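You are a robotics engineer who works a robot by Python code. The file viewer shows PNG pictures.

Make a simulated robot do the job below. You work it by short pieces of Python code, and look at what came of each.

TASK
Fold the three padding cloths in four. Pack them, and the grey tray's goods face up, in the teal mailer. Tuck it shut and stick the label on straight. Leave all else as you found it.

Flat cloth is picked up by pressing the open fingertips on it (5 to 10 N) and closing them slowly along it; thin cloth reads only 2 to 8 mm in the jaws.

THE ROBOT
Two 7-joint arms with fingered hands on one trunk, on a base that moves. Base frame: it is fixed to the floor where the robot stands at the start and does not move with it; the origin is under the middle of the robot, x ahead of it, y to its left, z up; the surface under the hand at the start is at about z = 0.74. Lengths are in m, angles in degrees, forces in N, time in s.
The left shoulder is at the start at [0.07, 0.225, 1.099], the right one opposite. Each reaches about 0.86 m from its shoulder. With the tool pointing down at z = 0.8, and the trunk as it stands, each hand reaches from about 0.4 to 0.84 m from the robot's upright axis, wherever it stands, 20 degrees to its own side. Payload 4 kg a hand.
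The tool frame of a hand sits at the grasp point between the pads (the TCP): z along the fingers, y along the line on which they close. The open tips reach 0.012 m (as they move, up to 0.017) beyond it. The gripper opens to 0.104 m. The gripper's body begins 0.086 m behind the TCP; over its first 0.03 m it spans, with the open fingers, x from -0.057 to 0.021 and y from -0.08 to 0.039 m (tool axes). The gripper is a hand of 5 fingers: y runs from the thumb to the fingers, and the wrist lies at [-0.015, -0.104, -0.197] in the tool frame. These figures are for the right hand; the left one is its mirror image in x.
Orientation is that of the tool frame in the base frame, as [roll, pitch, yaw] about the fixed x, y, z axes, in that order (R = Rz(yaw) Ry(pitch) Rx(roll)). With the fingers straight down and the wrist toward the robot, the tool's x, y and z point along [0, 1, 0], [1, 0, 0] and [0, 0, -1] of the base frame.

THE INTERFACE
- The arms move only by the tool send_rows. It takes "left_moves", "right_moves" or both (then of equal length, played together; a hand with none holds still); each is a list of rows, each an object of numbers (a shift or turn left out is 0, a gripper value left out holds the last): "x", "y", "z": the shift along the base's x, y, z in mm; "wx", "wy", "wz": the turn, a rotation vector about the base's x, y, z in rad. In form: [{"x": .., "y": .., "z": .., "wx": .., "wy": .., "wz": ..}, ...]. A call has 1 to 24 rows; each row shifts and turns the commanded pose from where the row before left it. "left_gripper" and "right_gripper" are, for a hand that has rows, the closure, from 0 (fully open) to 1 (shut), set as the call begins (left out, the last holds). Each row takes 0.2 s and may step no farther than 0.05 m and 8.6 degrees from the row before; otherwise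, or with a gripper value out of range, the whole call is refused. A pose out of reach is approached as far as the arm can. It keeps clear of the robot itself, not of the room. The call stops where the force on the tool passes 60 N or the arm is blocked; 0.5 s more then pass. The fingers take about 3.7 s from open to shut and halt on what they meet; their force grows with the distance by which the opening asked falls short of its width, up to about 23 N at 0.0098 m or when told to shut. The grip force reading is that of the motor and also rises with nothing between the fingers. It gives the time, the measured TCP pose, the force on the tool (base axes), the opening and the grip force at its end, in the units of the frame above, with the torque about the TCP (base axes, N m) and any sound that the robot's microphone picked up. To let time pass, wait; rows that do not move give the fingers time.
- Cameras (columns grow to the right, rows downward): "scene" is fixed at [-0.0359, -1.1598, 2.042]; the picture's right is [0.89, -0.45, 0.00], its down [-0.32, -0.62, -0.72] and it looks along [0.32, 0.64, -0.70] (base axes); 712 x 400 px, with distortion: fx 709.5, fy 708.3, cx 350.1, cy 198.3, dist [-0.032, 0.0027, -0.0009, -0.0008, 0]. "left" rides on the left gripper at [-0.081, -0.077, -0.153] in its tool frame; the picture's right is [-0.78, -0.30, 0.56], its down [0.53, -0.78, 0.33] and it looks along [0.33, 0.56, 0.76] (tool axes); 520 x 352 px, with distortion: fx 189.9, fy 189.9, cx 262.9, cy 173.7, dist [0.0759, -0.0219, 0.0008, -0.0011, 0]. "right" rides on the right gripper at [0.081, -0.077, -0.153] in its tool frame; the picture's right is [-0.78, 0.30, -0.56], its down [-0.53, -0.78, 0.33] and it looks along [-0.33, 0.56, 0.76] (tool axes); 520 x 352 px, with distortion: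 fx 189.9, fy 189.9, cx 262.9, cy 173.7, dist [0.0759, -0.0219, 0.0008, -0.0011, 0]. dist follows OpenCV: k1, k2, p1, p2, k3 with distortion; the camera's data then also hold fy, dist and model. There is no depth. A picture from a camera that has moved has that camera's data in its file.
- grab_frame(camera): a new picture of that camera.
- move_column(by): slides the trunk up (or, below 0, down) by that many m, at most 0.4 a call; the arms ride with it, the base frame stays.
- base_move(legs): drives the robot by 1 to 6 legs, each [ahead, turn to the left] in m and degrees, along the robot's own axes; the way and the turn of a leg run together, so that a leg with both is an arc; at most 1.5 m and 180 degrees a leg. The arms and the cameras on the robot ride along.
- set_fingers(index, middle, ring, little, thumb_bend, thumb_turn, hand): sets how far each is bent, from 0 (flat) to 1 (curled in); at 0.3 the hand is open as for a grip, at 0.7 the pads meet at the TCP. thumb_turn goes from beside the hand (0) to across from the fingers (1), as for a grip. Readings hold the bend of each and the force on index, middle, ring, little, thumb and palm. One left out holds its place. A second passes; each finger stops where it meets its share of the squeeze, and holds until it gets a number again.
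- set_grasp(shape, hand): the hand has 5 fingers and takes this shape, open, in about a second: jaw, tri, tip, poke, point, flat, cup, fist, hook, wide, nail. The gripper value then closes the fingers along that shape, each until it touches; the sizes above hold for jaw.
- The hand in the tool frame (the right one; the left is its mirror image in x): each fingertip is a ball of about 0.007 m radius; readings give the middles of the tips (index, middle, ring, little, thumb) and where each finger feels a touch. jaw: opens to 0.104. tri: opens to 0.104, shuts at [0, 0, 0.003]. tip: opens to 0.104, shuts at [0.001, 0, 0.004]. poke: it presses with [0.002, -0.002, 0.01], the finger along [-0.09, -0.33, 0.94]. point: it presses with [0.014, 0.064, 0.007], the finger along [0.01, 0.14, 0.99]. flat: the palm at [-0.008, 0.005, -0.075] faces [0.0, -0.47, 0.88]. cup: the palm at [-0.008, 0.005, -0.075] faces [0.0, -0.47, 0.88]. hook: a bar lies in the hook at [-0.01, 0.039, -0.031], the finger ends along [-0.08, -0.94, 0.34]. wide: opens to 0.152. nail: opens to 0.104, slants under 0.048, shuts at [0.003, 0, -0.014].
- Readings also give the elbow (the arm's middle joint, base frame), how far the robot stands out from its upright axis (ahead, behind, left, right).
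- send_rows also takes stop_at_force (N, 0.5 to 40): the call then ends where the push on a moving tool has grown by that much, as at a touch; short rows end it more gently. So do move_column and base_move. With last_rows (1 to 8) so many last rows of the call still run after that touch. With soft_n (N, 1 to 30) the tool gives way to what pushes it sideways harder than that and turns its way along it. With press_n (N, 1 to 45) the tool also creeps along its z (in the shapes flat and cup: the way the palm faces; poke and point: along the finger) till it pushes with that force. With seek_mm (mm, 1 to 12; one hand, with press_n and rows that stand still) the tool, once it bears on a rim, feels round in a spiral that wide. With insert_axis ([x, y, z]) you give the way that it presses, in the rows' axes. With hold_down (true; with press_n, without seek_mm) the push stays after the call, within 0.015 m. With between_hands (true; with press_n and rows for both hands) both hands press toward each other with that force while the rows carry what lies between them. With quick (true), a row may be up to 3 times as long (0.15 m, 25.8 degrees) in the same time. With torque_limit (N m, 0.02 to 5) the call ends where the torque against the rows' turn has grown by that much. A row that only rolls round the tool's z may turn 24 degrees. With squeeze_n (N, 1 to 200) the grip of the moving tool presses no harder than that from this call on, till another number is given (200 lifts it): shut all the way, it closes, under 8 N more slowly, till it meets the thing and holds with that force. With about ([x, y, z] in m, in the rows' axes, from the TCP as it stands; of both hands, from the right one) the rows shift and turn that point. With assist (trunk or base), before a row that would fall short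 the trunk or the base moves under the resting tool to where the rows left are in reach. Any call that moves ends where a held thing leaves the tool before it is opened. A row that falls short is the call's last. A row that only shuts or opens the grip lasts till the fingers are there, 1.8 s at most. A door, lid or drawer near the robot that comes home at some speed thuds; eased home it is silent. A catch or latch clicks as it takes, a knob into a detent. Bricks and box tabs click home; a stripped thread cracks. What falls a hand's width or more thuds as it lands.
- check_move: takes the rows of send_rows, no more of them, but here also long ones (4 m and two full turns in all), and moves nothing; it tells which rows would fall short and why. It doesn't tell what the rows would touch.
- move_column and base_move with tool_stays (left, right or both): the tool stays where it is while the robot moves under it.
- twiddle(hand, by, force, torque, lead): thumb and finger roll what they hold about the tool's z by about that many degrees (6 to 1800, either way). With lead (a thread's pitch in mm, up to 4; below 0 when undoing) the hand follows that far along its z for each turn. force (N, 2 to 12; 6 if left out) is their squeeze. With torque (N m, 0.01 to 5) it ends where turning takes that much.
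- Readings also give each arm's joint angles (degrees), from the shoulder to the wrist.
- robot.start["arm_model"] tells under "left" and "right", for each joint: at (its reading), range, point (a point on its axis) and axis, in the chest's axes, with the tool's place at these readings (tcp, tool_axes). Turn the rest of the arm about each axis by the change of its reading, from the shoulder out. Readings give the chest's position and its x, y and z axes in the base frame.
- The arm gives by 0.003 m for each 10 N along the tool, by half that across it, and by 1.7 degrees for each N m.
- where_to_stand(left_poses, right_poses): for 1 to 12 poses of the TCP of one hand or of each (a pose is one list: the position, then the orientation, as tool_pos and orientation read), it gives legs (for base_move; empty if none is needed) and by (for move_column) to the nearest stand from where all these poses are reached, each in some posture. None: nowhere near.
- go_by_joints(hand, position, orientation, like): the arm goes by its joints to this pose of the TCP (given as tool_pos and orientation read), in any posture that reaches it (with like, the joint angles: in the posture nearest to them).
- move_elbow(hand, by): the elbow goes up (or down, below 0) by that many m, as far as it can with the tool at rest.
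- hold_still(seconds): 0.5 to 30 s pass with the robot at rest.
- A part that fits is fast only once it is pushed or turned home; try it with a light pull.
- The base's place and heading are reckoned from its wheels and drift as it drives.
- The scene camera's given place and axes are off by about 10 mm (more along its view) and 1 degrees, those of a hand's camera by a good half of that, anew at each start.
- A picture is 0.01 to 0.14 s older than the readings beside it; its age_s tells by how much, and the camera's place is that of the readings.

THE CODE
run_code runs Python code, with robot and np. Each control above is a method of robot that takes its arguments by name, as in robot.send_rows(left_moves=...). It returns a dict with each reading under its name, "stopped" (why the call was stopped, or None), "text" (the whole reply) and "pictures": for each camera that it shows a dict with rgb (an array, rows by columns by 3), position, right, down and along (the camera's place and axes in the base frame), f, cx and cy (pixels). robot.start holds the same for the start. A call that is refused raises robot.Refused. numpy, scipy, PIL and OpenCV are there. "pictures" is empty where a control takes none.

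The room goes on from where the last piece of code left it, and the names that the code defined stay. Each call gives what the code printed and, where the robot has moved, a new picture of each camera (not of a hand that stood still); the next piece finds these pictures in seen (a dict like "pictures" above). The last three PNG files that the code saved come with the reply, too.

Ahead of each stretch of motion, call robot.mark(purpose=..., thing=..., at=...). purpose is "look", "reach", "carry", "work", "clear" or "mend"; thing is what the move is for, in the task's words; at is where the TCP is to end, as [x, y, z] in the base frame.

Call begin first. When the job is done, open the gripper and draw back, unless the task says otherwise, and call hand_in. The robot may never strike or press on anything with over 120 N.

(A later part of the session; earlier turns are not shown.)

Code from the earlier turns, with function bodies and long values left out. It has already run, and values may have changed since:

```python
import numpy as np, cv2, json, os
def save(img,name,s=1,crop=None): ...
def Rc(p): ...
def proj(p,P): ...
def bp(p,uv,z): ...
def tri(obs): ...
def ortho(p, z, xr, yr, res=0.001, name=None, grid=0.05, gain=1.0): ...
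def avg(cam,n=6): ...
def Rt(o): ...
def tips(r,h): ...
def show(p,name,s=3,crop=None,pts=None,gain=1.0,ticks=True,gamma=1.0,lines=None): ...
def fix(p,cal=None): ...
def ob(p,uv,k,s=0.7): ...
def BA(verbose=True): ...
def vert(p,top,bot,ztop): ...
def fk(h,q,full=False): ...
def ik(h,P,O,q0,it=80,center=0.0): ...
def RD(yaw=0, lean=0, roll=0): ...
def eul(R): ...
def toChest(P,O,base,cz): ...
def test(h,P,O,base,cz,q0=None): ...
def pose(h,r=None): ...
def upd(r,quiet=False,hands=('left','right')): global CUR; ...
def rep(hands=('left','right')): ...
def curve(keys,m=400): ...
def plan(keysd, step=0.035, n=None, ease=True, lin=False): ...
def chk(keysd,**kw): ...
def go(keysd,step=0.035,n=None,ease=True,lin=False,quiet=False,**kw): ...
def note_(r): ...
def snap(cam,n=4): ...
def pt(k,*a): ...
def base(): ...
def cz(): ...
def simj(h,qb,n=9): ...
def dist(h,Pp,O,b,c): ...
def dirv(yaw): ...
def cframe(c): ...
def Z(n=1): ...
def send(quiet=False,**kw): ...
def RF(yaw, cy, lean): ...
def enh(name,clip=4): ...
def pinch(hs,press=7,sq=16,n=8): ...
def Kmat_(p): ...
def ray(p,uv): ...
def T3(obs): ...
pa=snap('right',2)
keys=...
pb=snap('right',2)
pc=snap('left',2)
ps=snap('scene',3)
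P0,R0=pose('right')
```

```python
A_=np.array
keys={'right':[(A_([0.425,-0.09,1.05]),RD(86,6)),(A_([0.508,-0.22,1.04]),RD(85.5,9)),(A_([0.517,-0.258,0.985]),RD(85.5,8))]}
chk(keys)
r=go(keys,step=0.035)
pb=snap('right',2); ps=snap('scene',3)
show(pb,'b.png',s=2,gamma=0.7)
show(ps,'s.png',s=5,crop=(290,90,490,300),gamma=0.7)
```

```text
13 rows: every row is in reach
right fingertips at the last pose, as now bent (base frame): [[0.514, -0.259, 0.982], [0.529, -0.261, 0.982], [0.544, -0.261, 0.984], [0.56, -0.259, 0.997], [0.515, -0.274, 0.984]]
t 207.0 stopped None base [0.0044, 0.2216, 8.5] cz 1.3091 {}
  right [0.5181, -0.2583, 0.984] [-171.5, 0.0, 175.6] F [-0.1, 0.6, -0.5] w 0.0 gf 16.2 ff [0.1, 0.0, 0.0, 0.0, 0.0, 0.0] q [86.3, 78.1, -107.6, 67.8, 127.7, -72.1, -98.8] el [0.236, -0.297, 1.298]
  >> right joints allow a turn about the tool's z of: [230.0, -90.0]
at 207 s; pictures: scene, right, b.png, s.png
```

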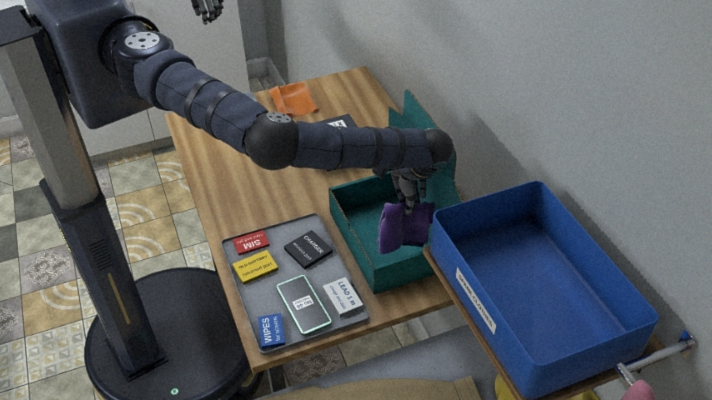

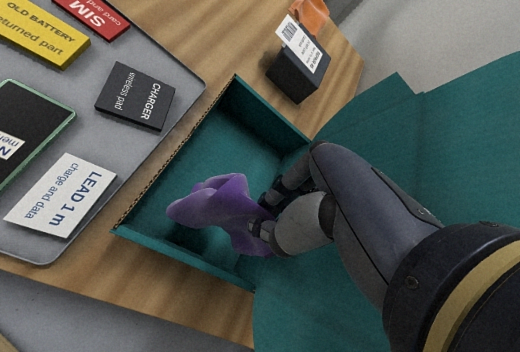

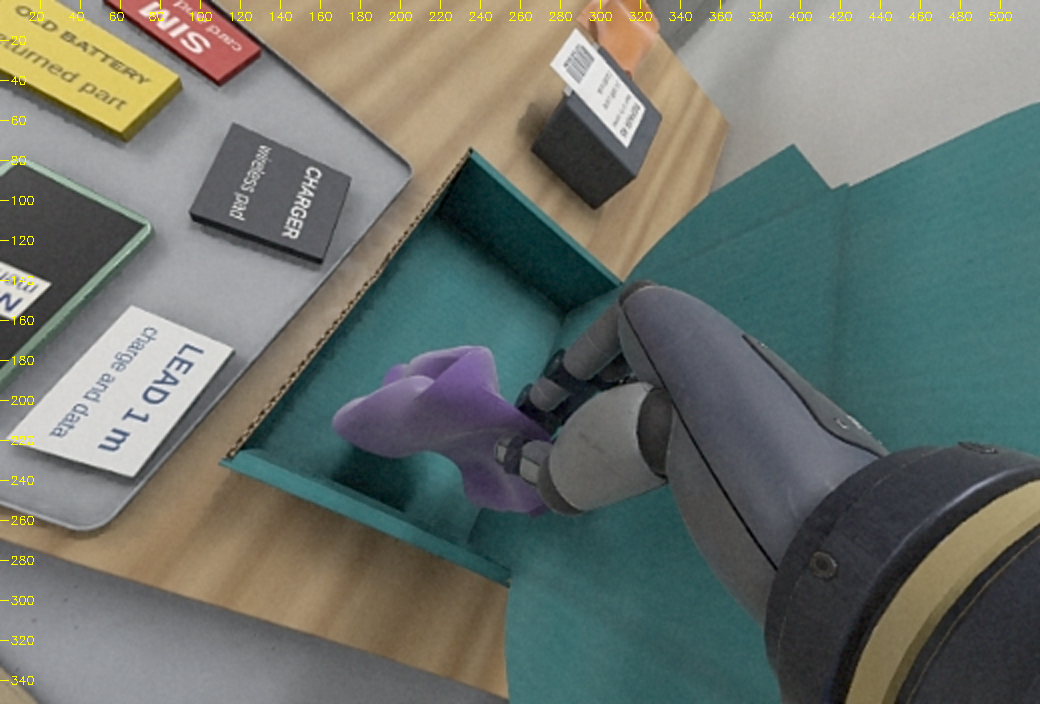

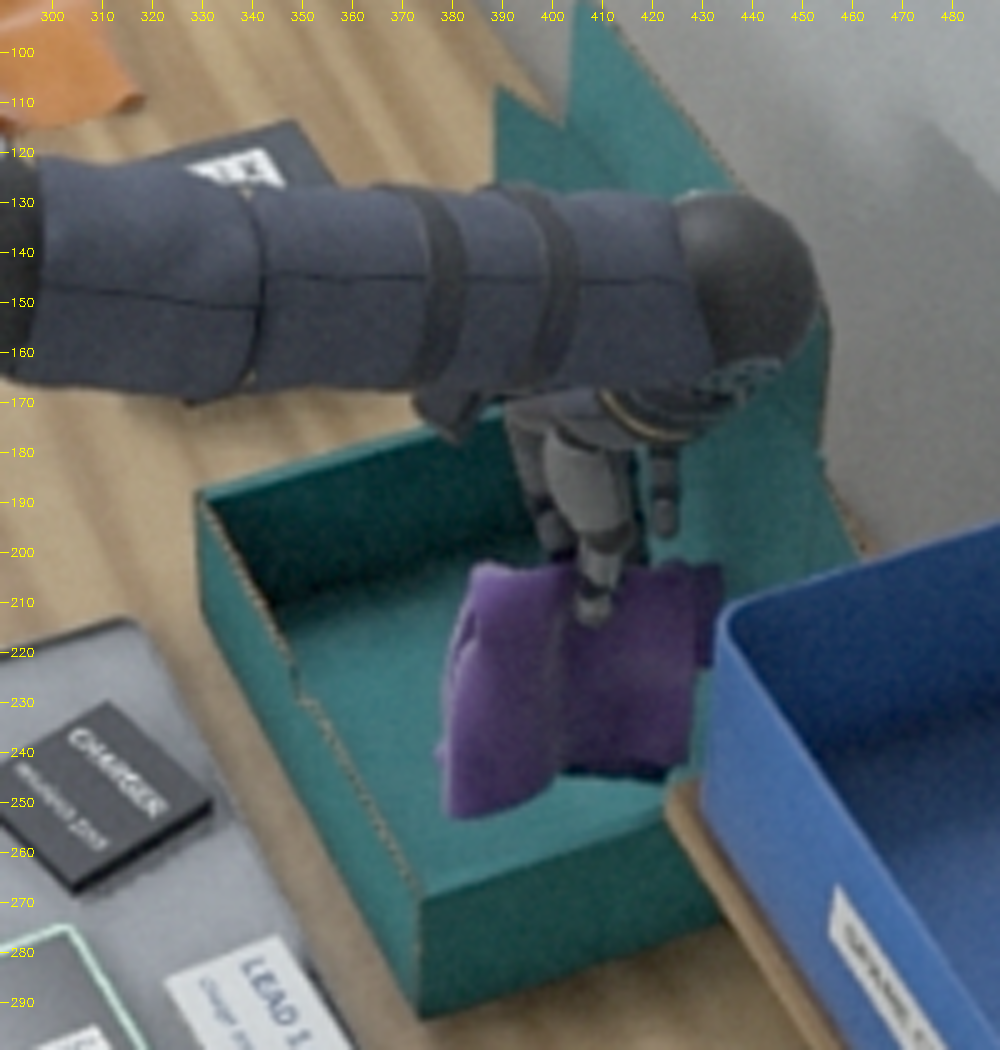

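```python
pGoods1=pb
keys={'right':[(A_([0.516,-0.275,0.958]),RD(85.5,8)),(A_([0.514,-0.294,0.94]),RD(85.5,10)),(A_([0.516,-0.272,0.912]),RD(85.5,13)),(A_([0.519,-0.23,0.88]),RD(85.5,15)),(A_([0.522,-0.197,0.856]),RD(85.5,15)),(A_([0.523,-0.183,0.846]),RD(85.5,15))]}
chk(keys,step=0.02)
r=go(keys,step=0.02)
pb=snap('right',2); ps=snap('scene',3)
show(pb,'b.png',s=2,gamma=0.7)
show(ps,'s.png',s=5,crop=(290,90,490,300),gamma=0.7)
```

```text
12 rows: every row is in reach
right fingertips at the last pose, as now bent (base frame): [[0.519, -0.184, 0.844], [0.534, -0.186, 0.844], [0.549, -0.185, 0.846], [0.564, -0.182, 0.858], [0.52, -0.199, 0.848]]
t 210.2 stopped None base [0.0044, 0.2216, 8.5] cz 1.3088 {}
  right [0.5226, -0.1825, 0.8464] [-165.4, -0.1, 175.5] F [-0.7, 0.4, -0.8] w 0.0 gf 15.9 ff [0.0, 0.0, 0.0, 0.0, 0.0, 0.0] q [72.8, 65.3, -113.1, 69.3, 126.8, -48.9, -93.3] el [0.291, -0.262, 1.256]
  >> right joints allow a turn about the tool's z of: [30.0, -110.0]
at 210 s; pictures: scene, right, b.png, s.png
```

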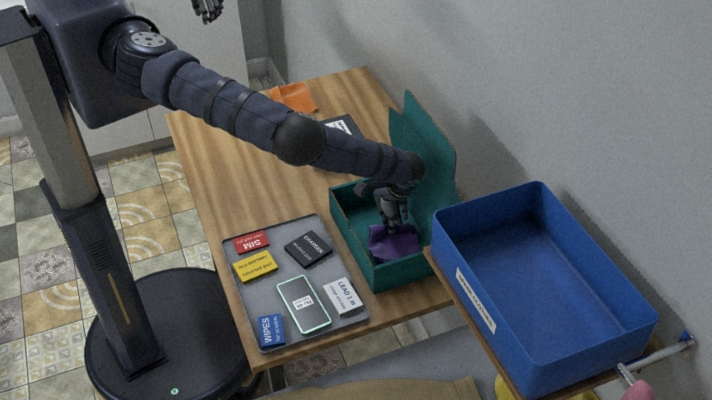

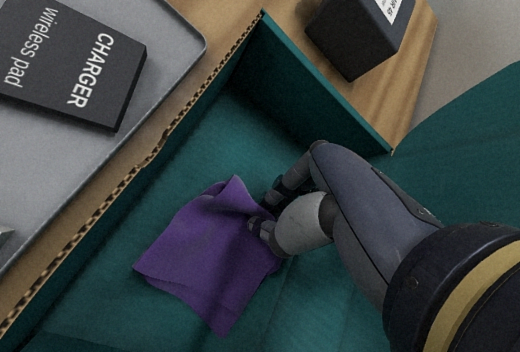

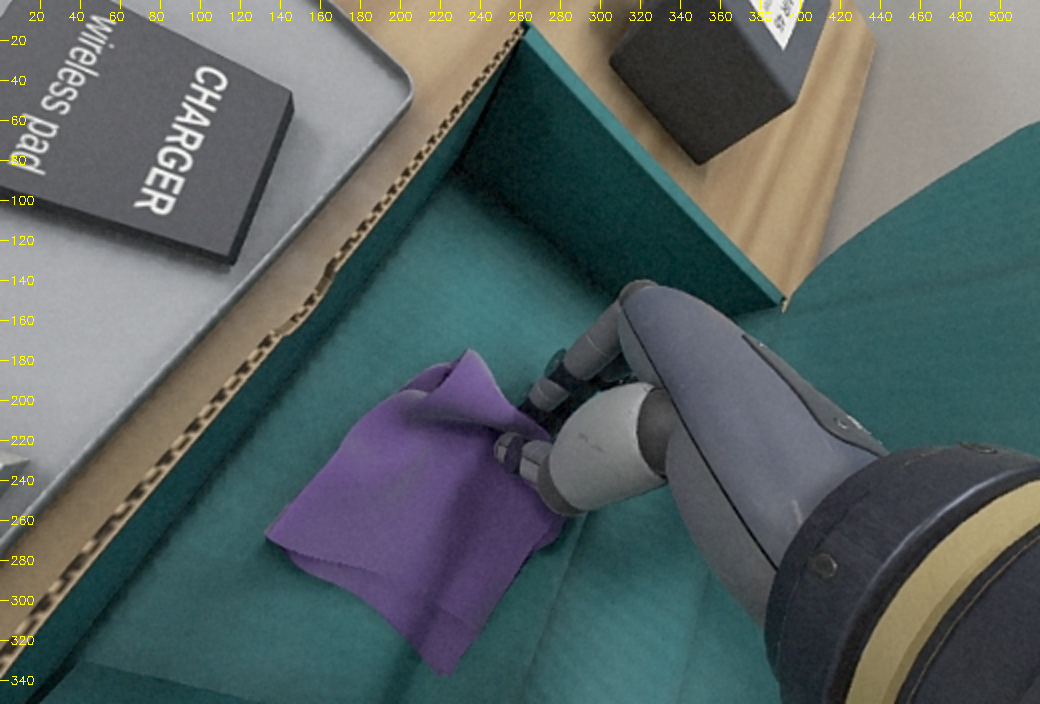

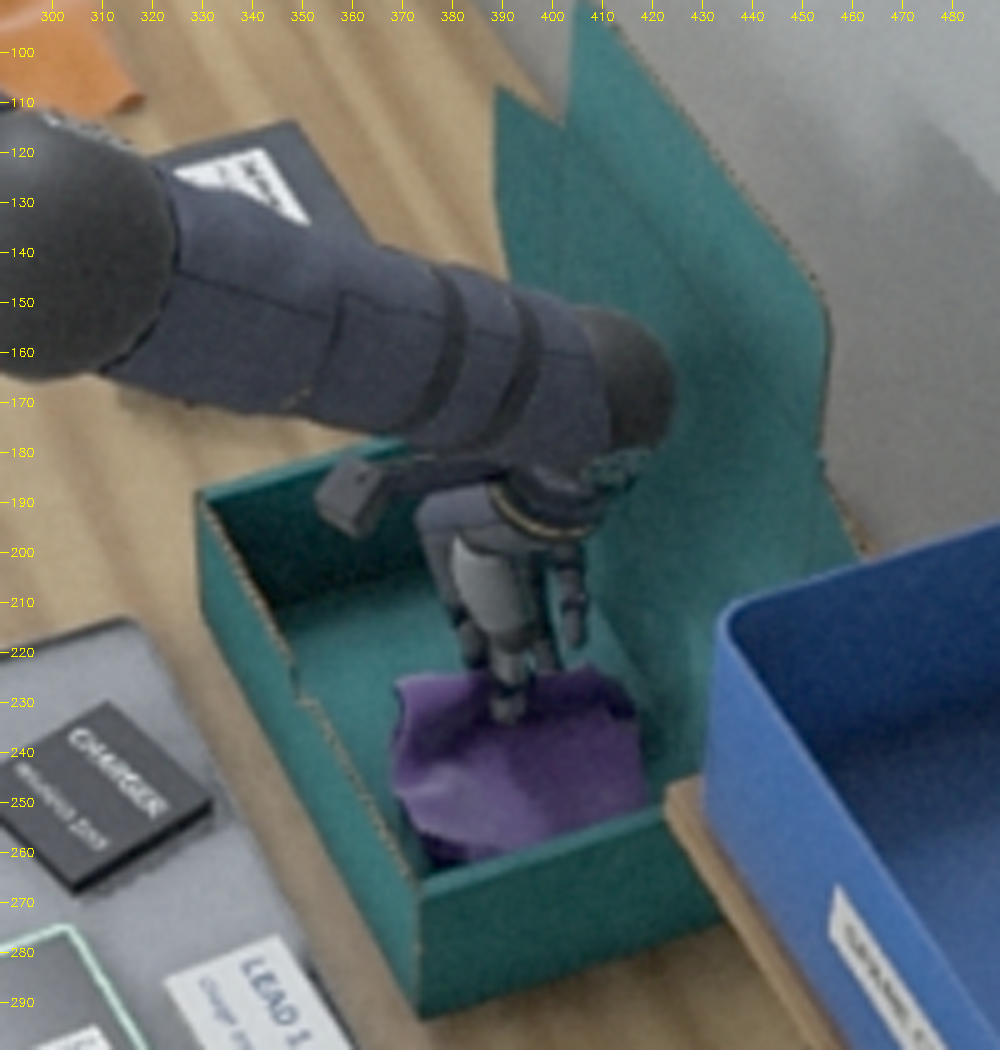

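```python
ps=snap('scene',6); pb=snap('right',5)
show(ps,'s.png',s=14,crop=(360,212,430,272),gamma=0.6)
show(pb,'b.png',s=5,crop=(110,160,310,350),gamma=0.5)
for uv in [(374,254),(381,257),(369,246),(388,259)]:
    print(uv,T3([(pb,(133,267)),(ps,uv)]))
print(T3([(pb,(235,174)),(ps,(369,225))]), bp(fix(pb),(222,337),0.826))
```

```text
(374, 254) (array([ 0.4446, -0.2546,  0.8649]), [0.0016, 0.0016])
(381, 257) (array([ 0.4515, -0.26  ,  0.8548]), [0.0086, 0.0086])
(369, 246) (array([ 0.4402, -0.2471,  0.8871]), [0.0021, 0.0021])
(388, 259) (array([ 0.4584, -0.2648,  0.8476]), [0.0158, 0.0158])
(array([ 0.4773, -0.1686,  0.8614]), [0.001, 0.001]) [[ 0.54095691 -0.29736514  0.826     ]]
at 210 s; pictures: s.png, b.png
```

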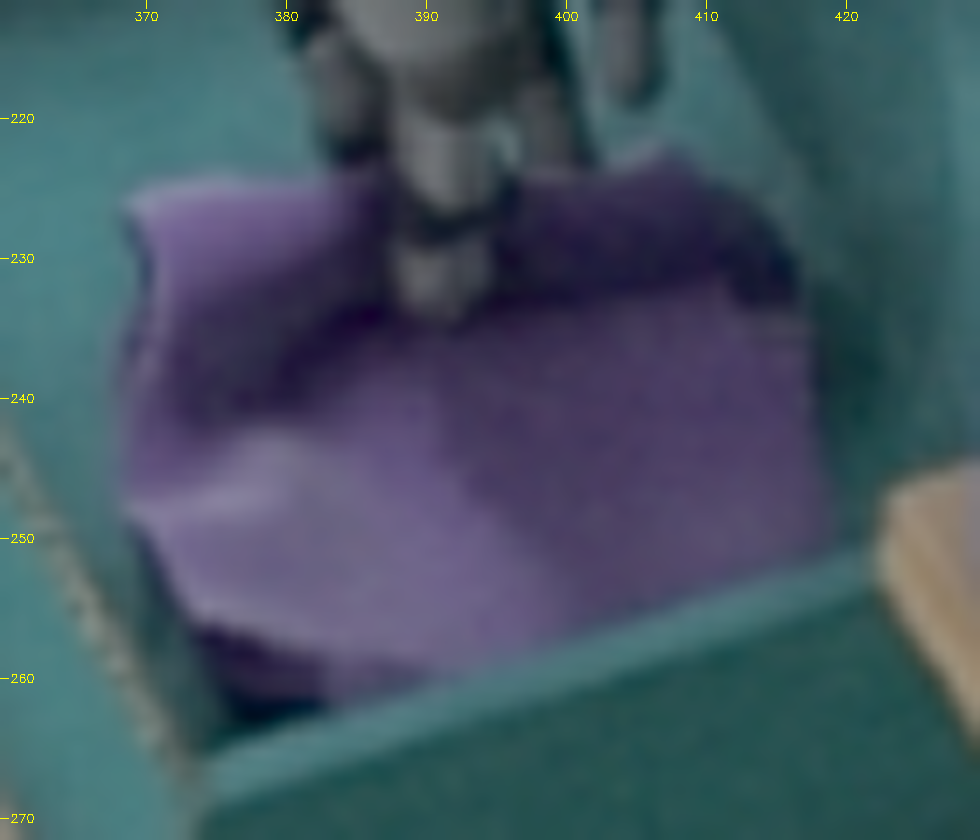

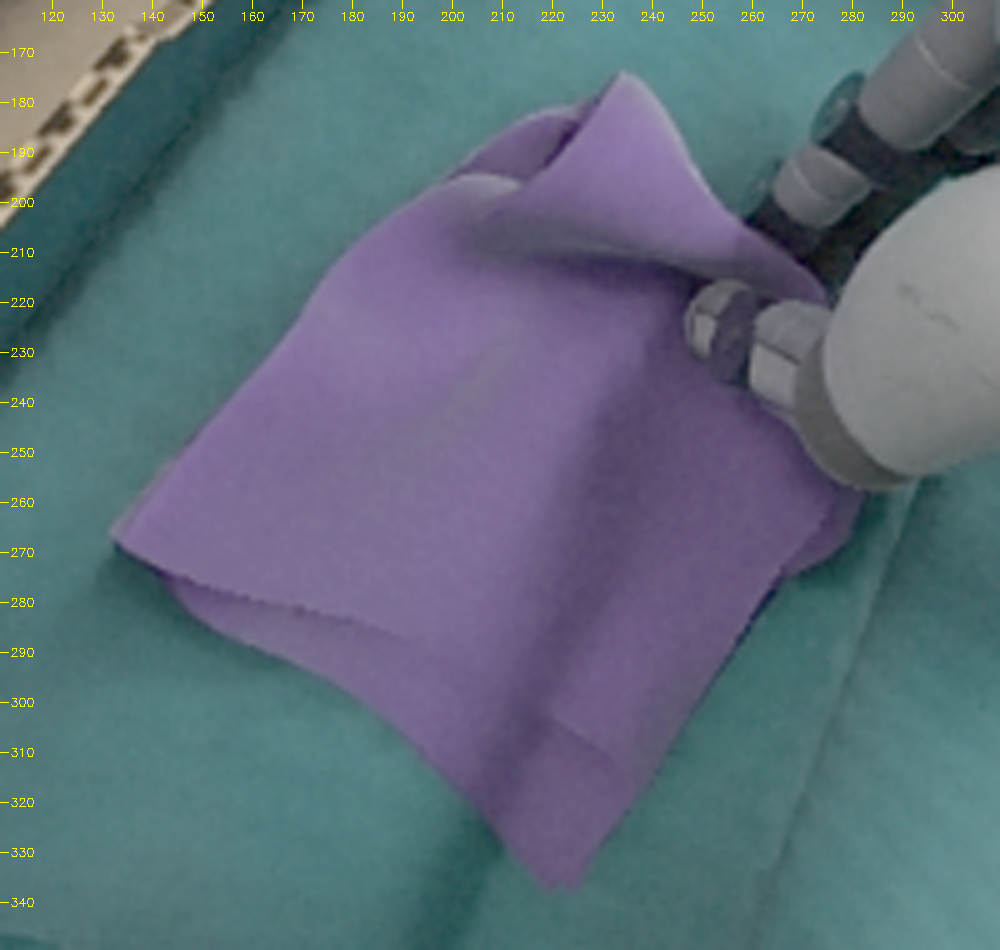

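```python
pg=fix(pGoods1); Pt=A_([0.5181,-0.2583,0.984])
for uv in [(194,186),(189,193),(164,217)]:
    dr=ray(pg,uv)[0]; o=pg['position']
    for Lr in (0.10,0.115,0.13):
        bq=dr@(o-Pt); t=-bq+np.sqrt(bq*bq-((o-Pt)@(o-Pt)-Lr*Lr)); print(uv,Lr,(o+t*dr-Pt).round(3))
print(proj(fix(pb),[[0.455,-0.28,0.825],[0.46,-0.26,0.825],[0.57,-0.29,0.825],[0.57,-0.27,0.825]]).round())
print(bp(fix(pb),[(266,275),(282,260)],0.83).round(3))
show(pGoods1,'b.png',s=8,crop=(150,160,300,280),gamma=0.5)
```

```text
(194, 186) 0.1 [-0.062  0.009 -0.078]
(194, 186) 0.115 [-0.06   0.014 -0.097]
(194, 186) 0.13 [-0.059  0.018 -0.115]
(189, 193) 0.1 [-0.064 -0.001 -0.077]
(189, 193) 0.115 [-0.062  0.003 -0.097]
(189, 193) 0.13 [-0.06   0.006 -0.115]
(164, 217) 0.1 [-0.075 -0.037 -0.054]
(164, 217) 0.115 [-0.074 -0.036 -0.08 ]
(164, 217) 0.13 [-0.073 -0.035 -0.102]
[[135. 291.]
 [156. 266.]
 [251. 333.]
 [259. 309.]]
[[ 0.561 -0.239  0.83 ]
 [ 0.574 -0.219  0.83 ]]
at 210 s; pictures: b.png
```

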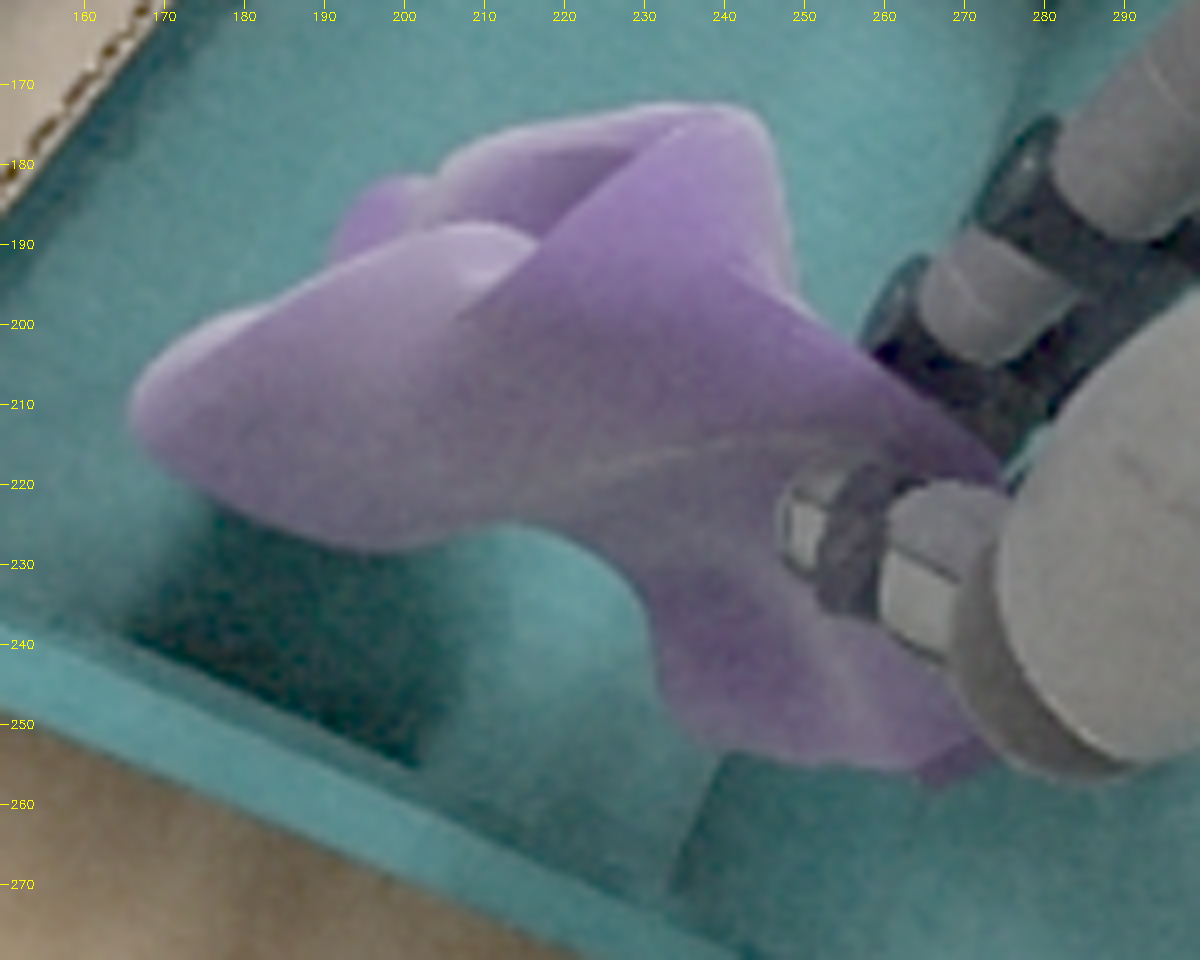

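```python
P0,R0=pose('right')
robot.mark(purpose="clear",thing="purple padding cloth",at=[0.52,-0.17,0.97])
send(True,right_moves=Z(4),right_gripper=0.62)
r=go({'right':[(P0+[0,0,0.035],RD(85.5,13)),(A_([0.518,-0.165,0.965]),RD(86,8))]},step=0.035,right_gripper=0.6)
pb=snap('right',4); ps=snap('scene',4)
show(pb,'b.png',s=6,crop=(140,170,320,330),gamma=0.55)
show(ps,'s.png',s=14,crop=(360,212,430,272),gamma=0.6)
keys={'right':[(A_([0.505,0.0,1.0]),RD(87,4)),(A_([0.515,0.28,0.975]),RD(88,2)),(A_([0.532,0.43,0.90]),RD(88,0)),(A_([0.533,0.444,0.838]),RD(88,0))]}
chk(keys)
```

```text
t 213.4 stopped None base [0.0044, 0.2216, 8.5] cz 1.3106 {}
  right [0.5179, -0.1647, 0.9655] [-171.6, -0.1, 176.1] F [1.2, 1.4, -0.6] w 0.0394 gf 0.0 ff [0.1, 0.1, 0.0, 0.0, 0.0, 0.0] q [85.4, 76.2, -108.5, 82.6, 123.2, -61.2, -85.5] el [0.246, -0.292, 1.296]
  >> right joints allow a turn about the tool's z of: [210.0, -120.0]
21 rows: every row is in reach
right fingertips at the last pose, as now bent (base frame): [[0.528, 0.471, 0.834], [0.545, 0.471, 0.834], [0.561, 0.47, 0.838], [0.577, 0.472, 0.85], [0.532, 0.416, 0.835]]
at 213 s; pictures: scene, right, b.png, s.png
```

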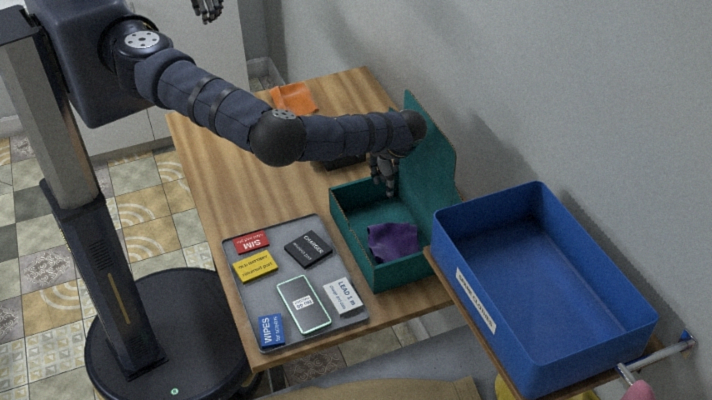

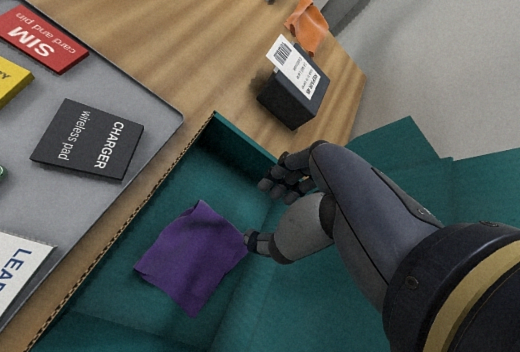

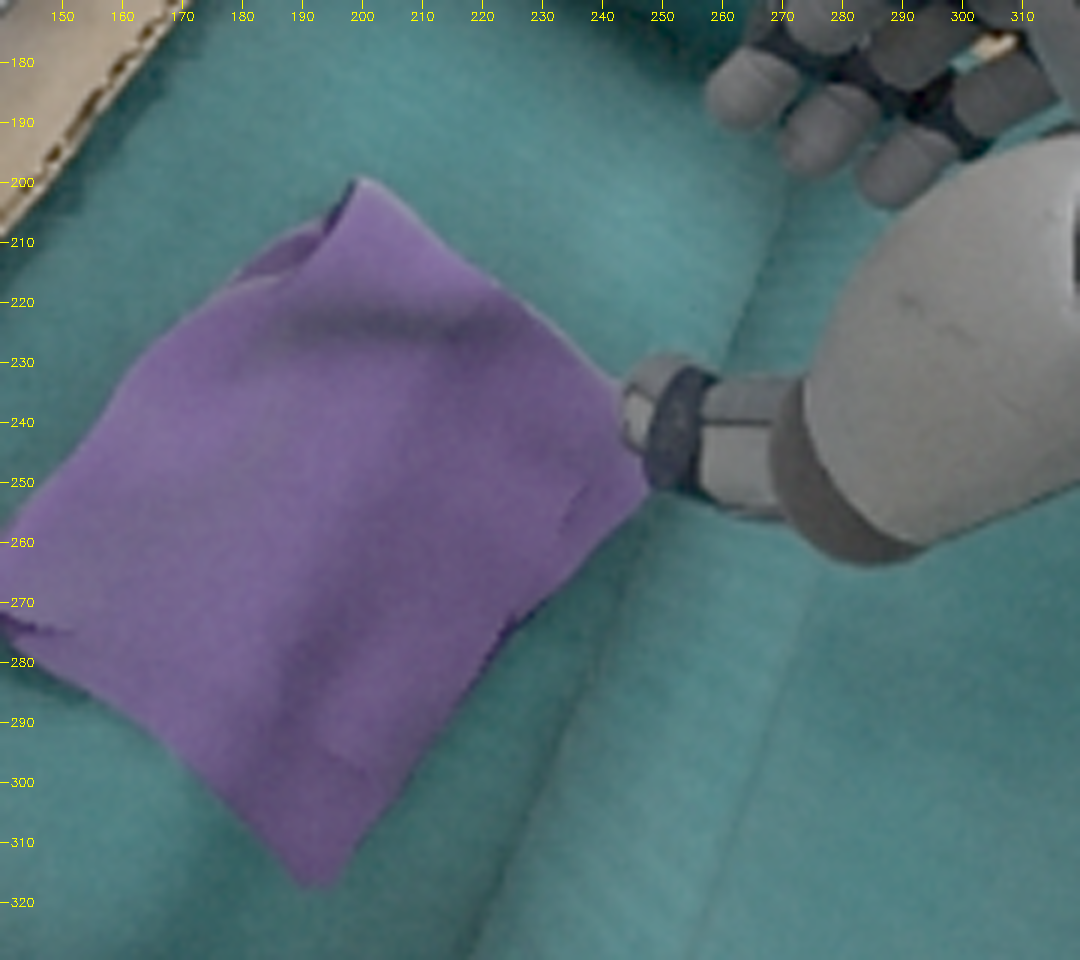

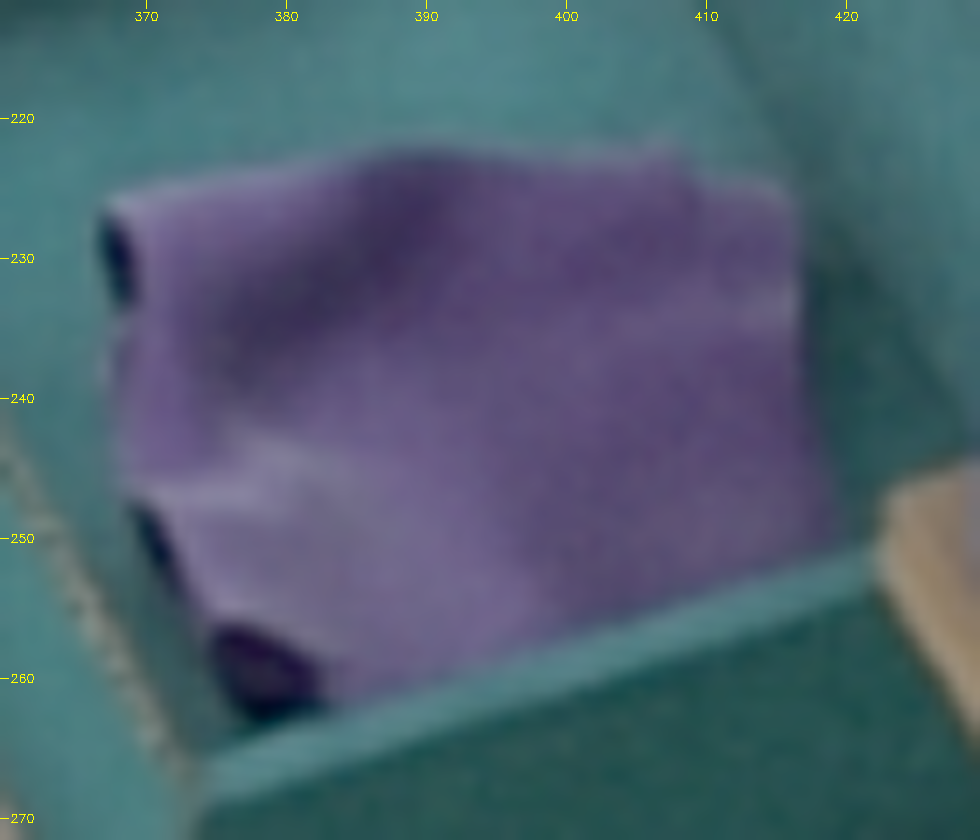

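```python
robot.mark(purpose="reach",thing="orange padding cloth",at=[0.533,0.444,0.834])
r=go(keys,step=0.04)
pa=snap('right',2)
show(pa,'a.png',s=4,crop=(130,130,400,350),gamma=0.7)
pc=snap('left',2)
show(pc,'c.png',s=6,crop=(190,70,340,190),gamma=0.7)
```

```text
t 217.8 stopped None base [0.0044, 0.2216, 8.5] cz 1.3089 {}
  right [0.533, 0.4441, 0.8376] [179.9, 0.2, 177.7] F [0.7, 0.8, 0.3] w 0.04 gf 0.0 ff [0.1, 0.0, 0.1, 0.0, 0.0, 0.0] q [62.9, -6.2, -96.8, 40.5, 102.0, -37.1, -45.8] el [0.3831, 0.103, 1.158]
  >> right joints allow a turn about the tool's z of: [0.0, -10.0]
at 218 s; pictures: scene, right, a.png, c.png
```

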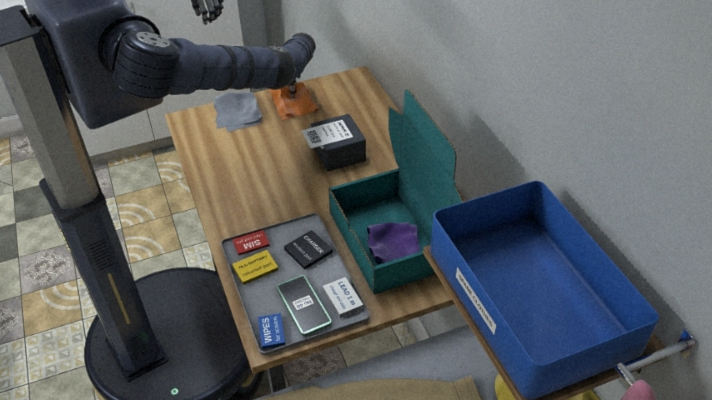

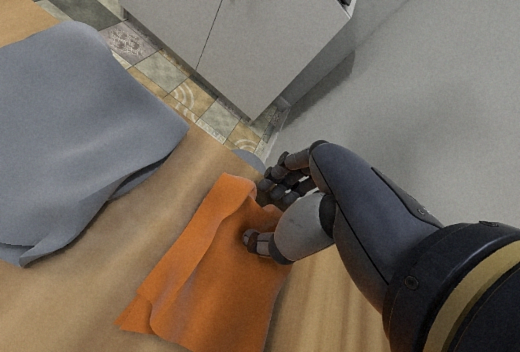

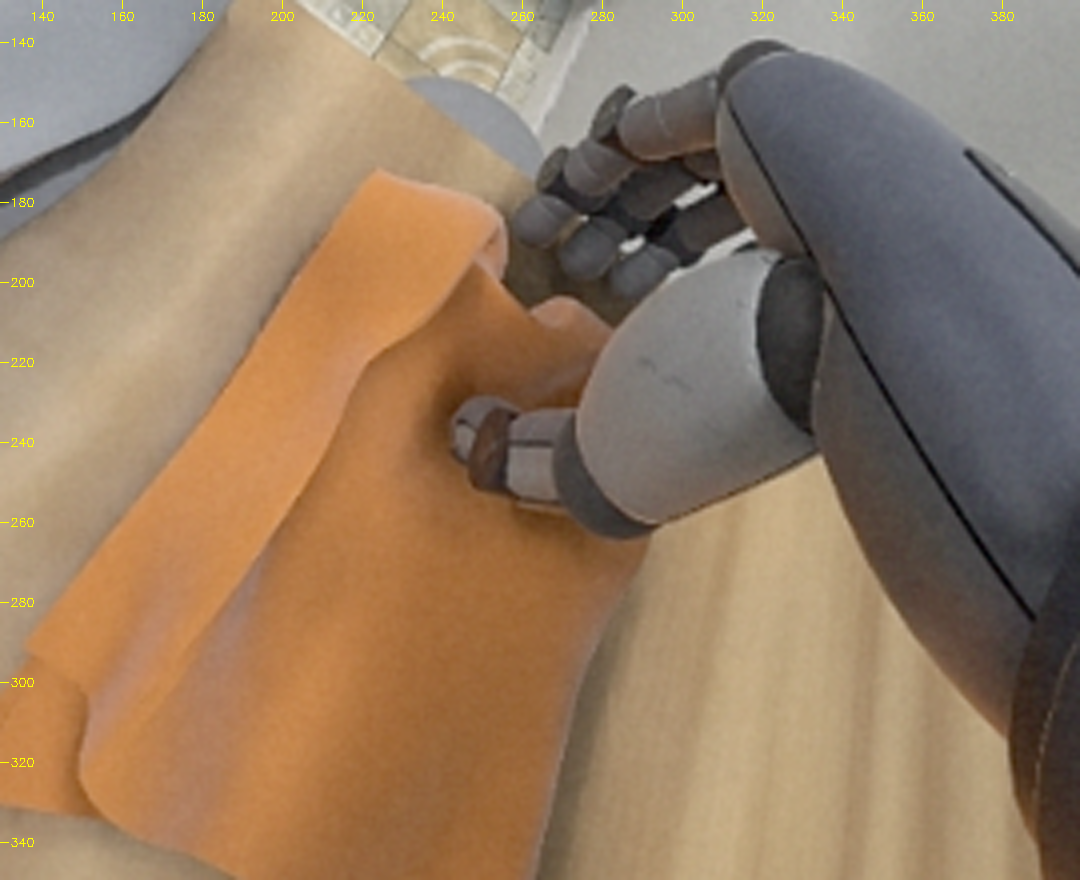

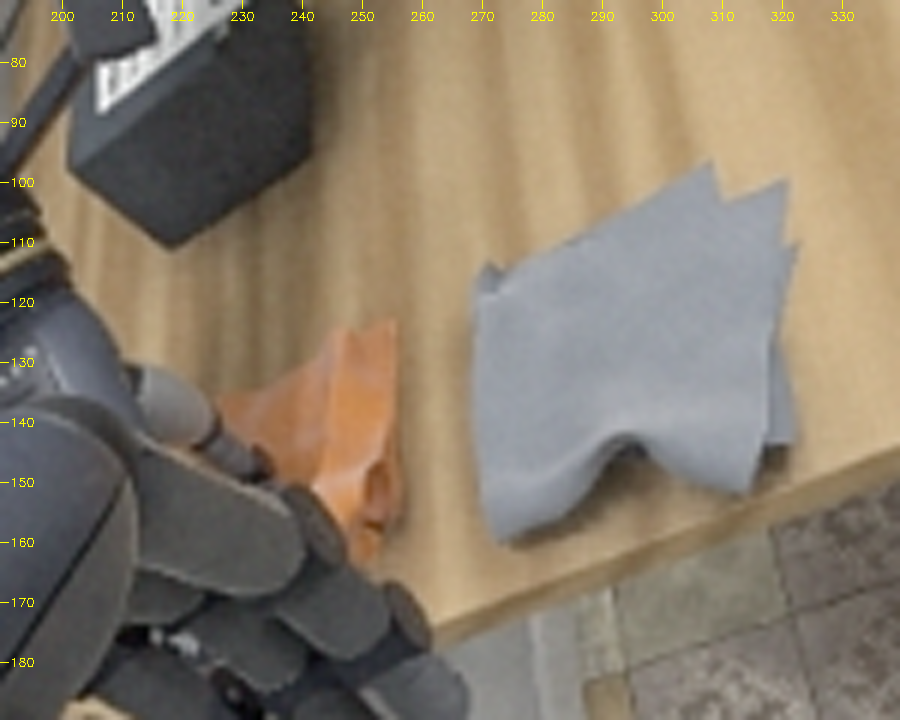

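```python
send(True,right_moves=[dict(y=-5,z=-2)])
pinch(['right'],press=7,sq=16,n=8)
P0,R0=pose('right')
keys={'right':[(P0+[0,-0.012,0.042],RD(88)),(P0+[-0.005,-0.05,0.115],RD(88)),(P0+[-0.015,-0.10,0.185],RD(87,2))]}
robot.mark(purpose="carry",thing="orange padding cloth",at=[0.53,-0.115,0.85])
r=go(keys,step=0.028)
pb=snap('right',3); pc=snap('left',3); ps=snap('scene',3)
show(pb,'b.png',s=6,crop=(150,150,330,300),gamma=0.7)
show(pc,'c.png',s=6,crop=(130,0,310,160),gamma=0.7)
show(ps,'s.png',s=8,crop=(250,10,370,130),gamma=0.7)
```

```text
t 223.1 stopped None base [0.0044, 0.2216, 8.5] cz 1.3089 {}
  right [0.5335, 0.44, 0.8329] [179.9, 0.3, 177.7] F [-0.6, 1.1, 7.3] w 0.0 gf 16.2 ff [0.0, 0.1, 0.0, 0.0, 0.0, 0.0] q [62.1, -6.0, -96.2, 39.8, 101.8, -37.1, -46.9] el [0.382, 0.102, 1.155]
  >> left_mean force: [-0.13, 0.08, -0.76] | right_mean force: [0.27, 1.19, 6.74] | right joints allow a turn about the tool's z of: [0.0, -10.0]
right [[0.0084, -0.0004, 0.0028], [-0.0126, -0.0002, 0.0035], [-0.0262, -0.001, 0.0009], [-0.0419, 0.0017, -0.0122], [0.0007, -0.0153, 0.0031]]
t 225.4 stopped None base [0.0044, 0.2216, 8.5] cz 1.3094 {}
  right [0.5182, 0.3389, 1.0146] [-178.2, -0.1, 177.1] F [0.5, 0.7, -1.6] w 0.0 gf 16.4 ff [0.1, 0.0, 0.0, 0.1, 0.1, 0.1] q [81.9, 21.5, -95.2, 86.8, 92.9, -47.4, -17.1] el [0.428, -0.05, 1.264]
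  >> right joints allow a turn about the tool's z of: [190.0, -100.0]
at 227 s; pictures: scene, right, b.png, c.png, s.png
```

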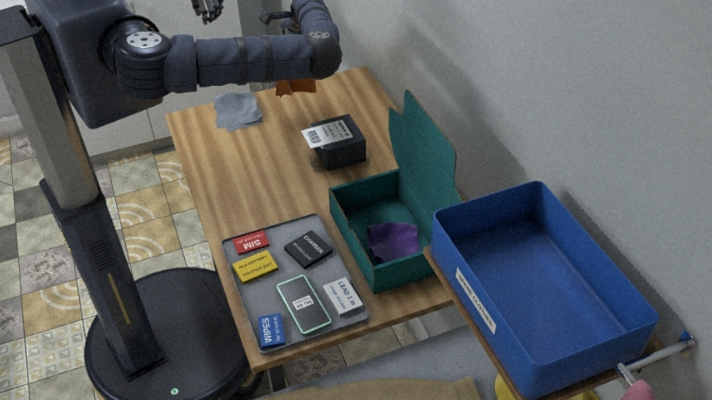

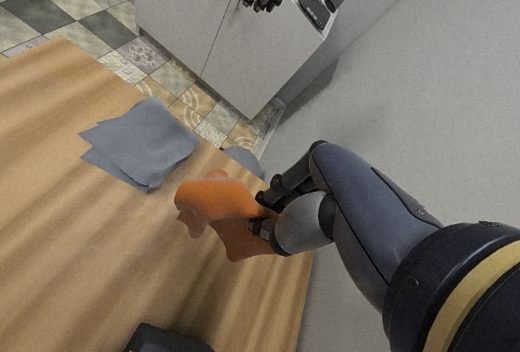

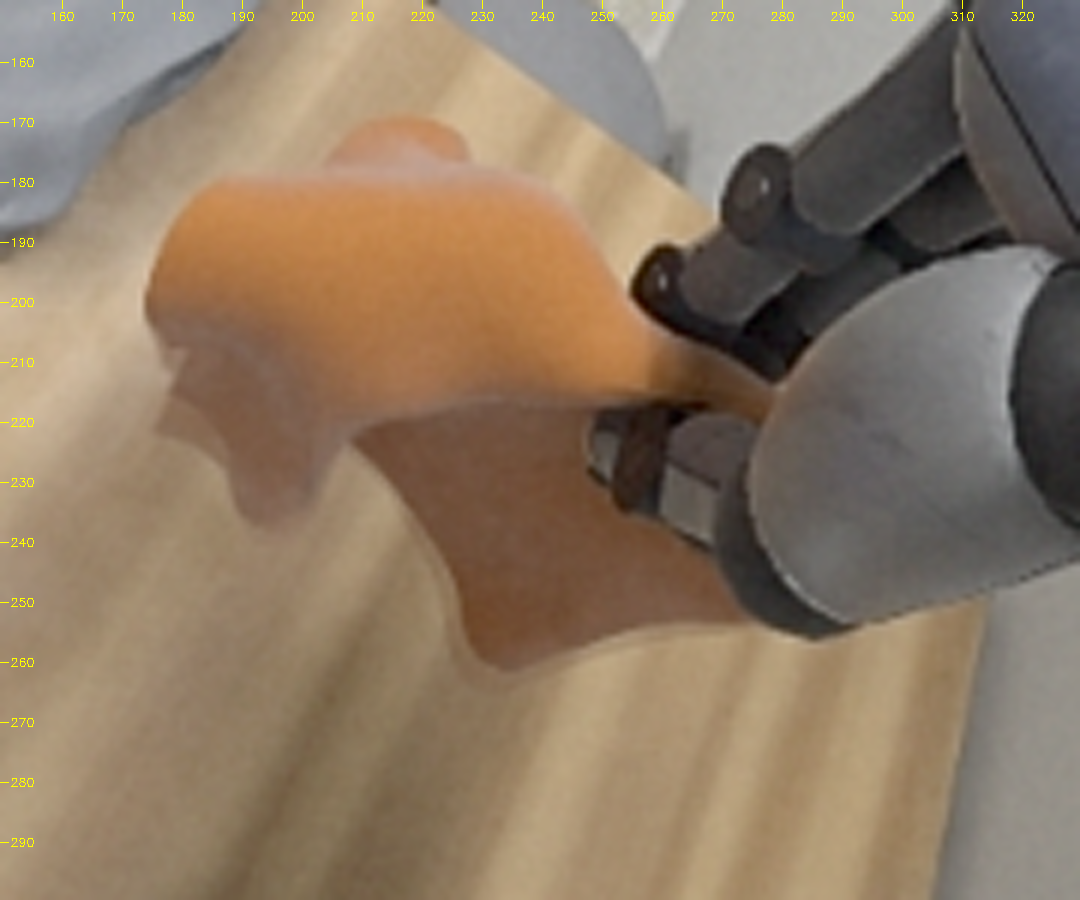

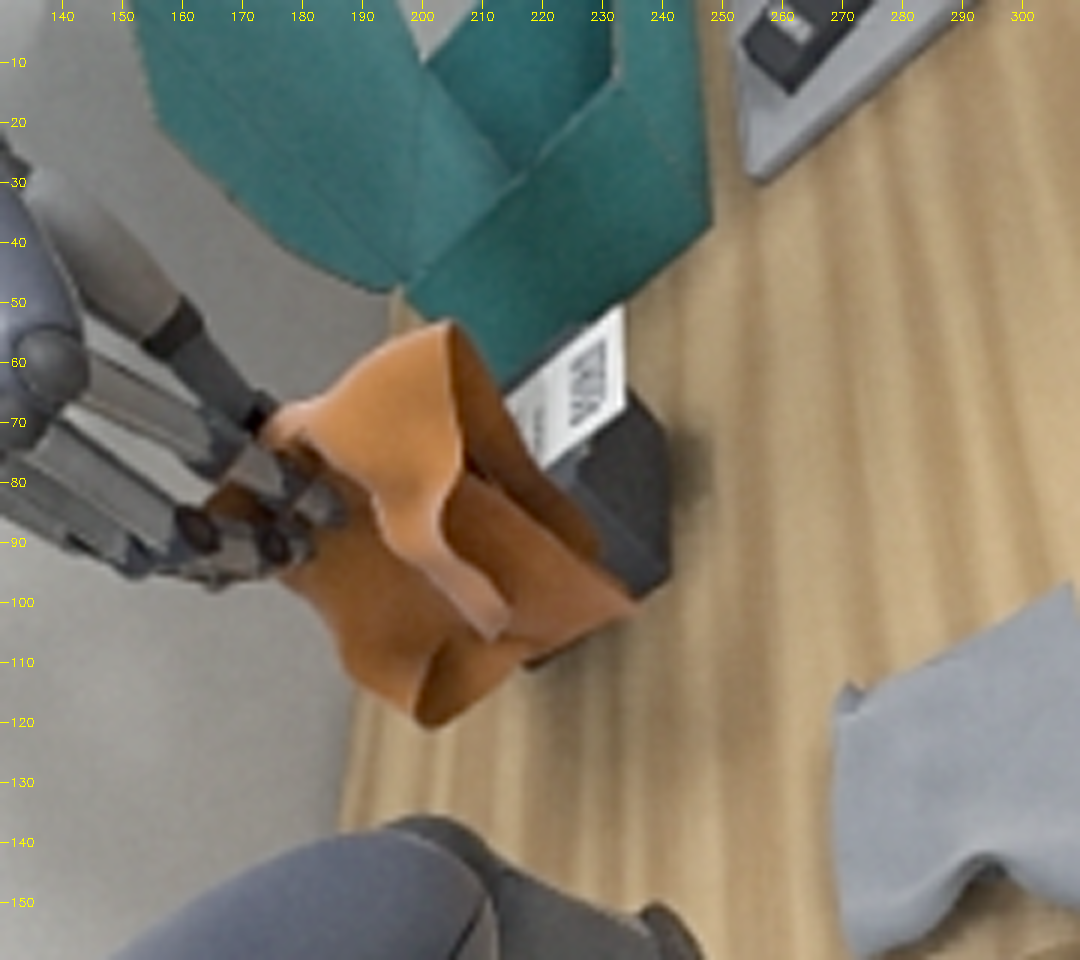

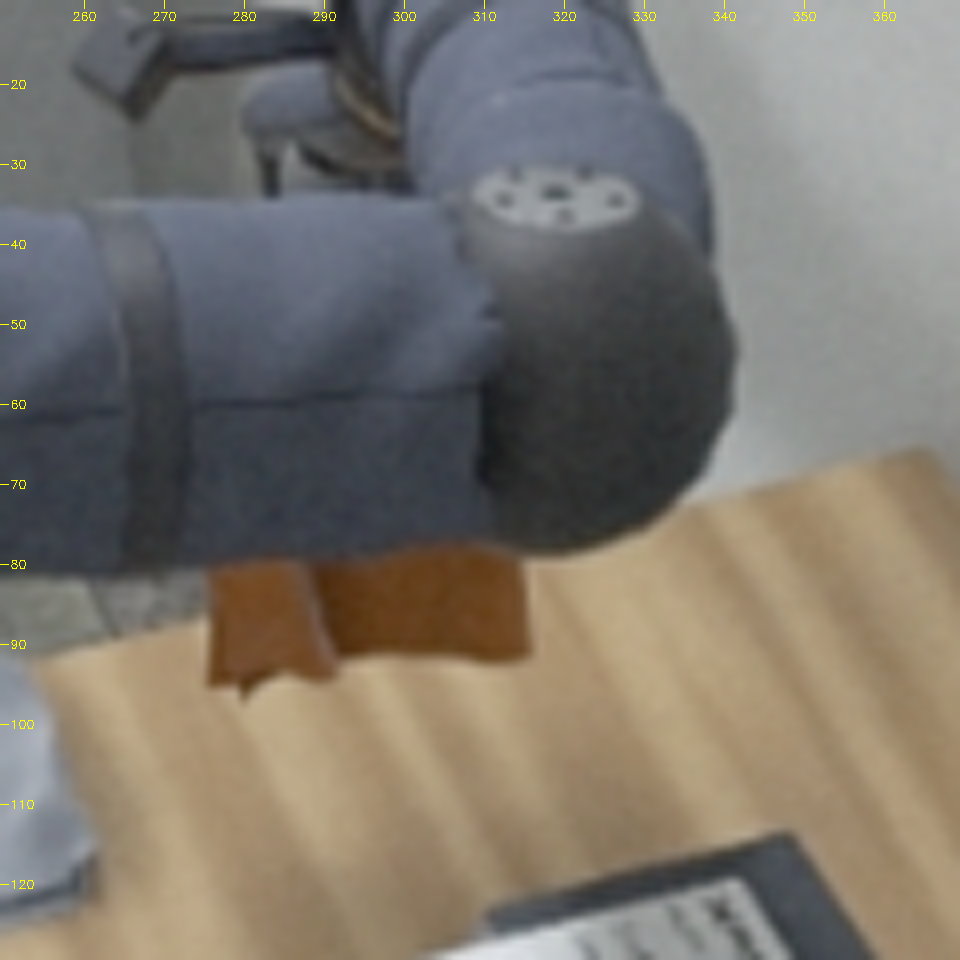

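```python
P0,R0=pose('right')
def sph(p,uv,Pt,Lr):
    pg=fix(p); dr=ray(pg,uv)[0]; o=pg['position']; bq=dr@(o-Pt); dsc=bq*bq-((o-Pt)@(o-Pt)-Lr*Lr)
    return [(o+t*dr-Pt).round(3) for t in ((-bq-np.sqrt(dsc),-bq+np.sqrt(dsc)) if dsc>0 else (-bq,))]
for nm,o in dict(lobe=[(pc,(201,120)),(pb,(216,170))],loop=[(pc,(204,53)),(pb,(176,197))],c1=[(pc,(236,100)),(ps,(280,97))],c2=[(pc,(229,91)),(ps,(276,95))],c2b=[(pb,(176,221)),(ps,(276,95))],c2c=[(pb,(176,221)),(ps,(280,97))],far=[(pb,(233,263)),(ps,(316,91))],pleat=[(pb,(194,237)),(ps,(291,94))]).items():
    X,e=T3(o); print(nm,(X-P0).round(3),e)
print(sph(pc,(212,106),P0,0.09),sph(pc,(236,100),P0,0.12))
show(pc,'c.png',s=10,crop=(155,45,250,130),gamma=0.6)
```

```text
lobe [-0.028  0.057 -0.059] [0.0249, 0.0249]
loop [-0.077 -0.025 -0.001] [0.0005, 0.0005]
c1 [-0.055 -0.011 -0.111] [0.0028, 0.0028]
c2 [-0.062 -0.019 -0.09 ] [0.0045, 0.0045]
c2b [-0.063 -0.025 -0.09 ] [0.0046, 0.0046]
c2c [-0.057 -0.024 -0.099] [0.0001, 0.0001]
far [ 0.037 -0.044 -0.101] [0.0027, 0.0027]
pleat [-0.03  -0.034 -0.093] [0.0008, 0.0008]
[array([-0.048,  0.063, -0.043]), array([-0.001, -0.014, -0.089])] [array([-0.081,  0.038, -0.08 ]), array([-0.067,  0.009, -0.099])]
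at 227 s; pictures: c.png
```

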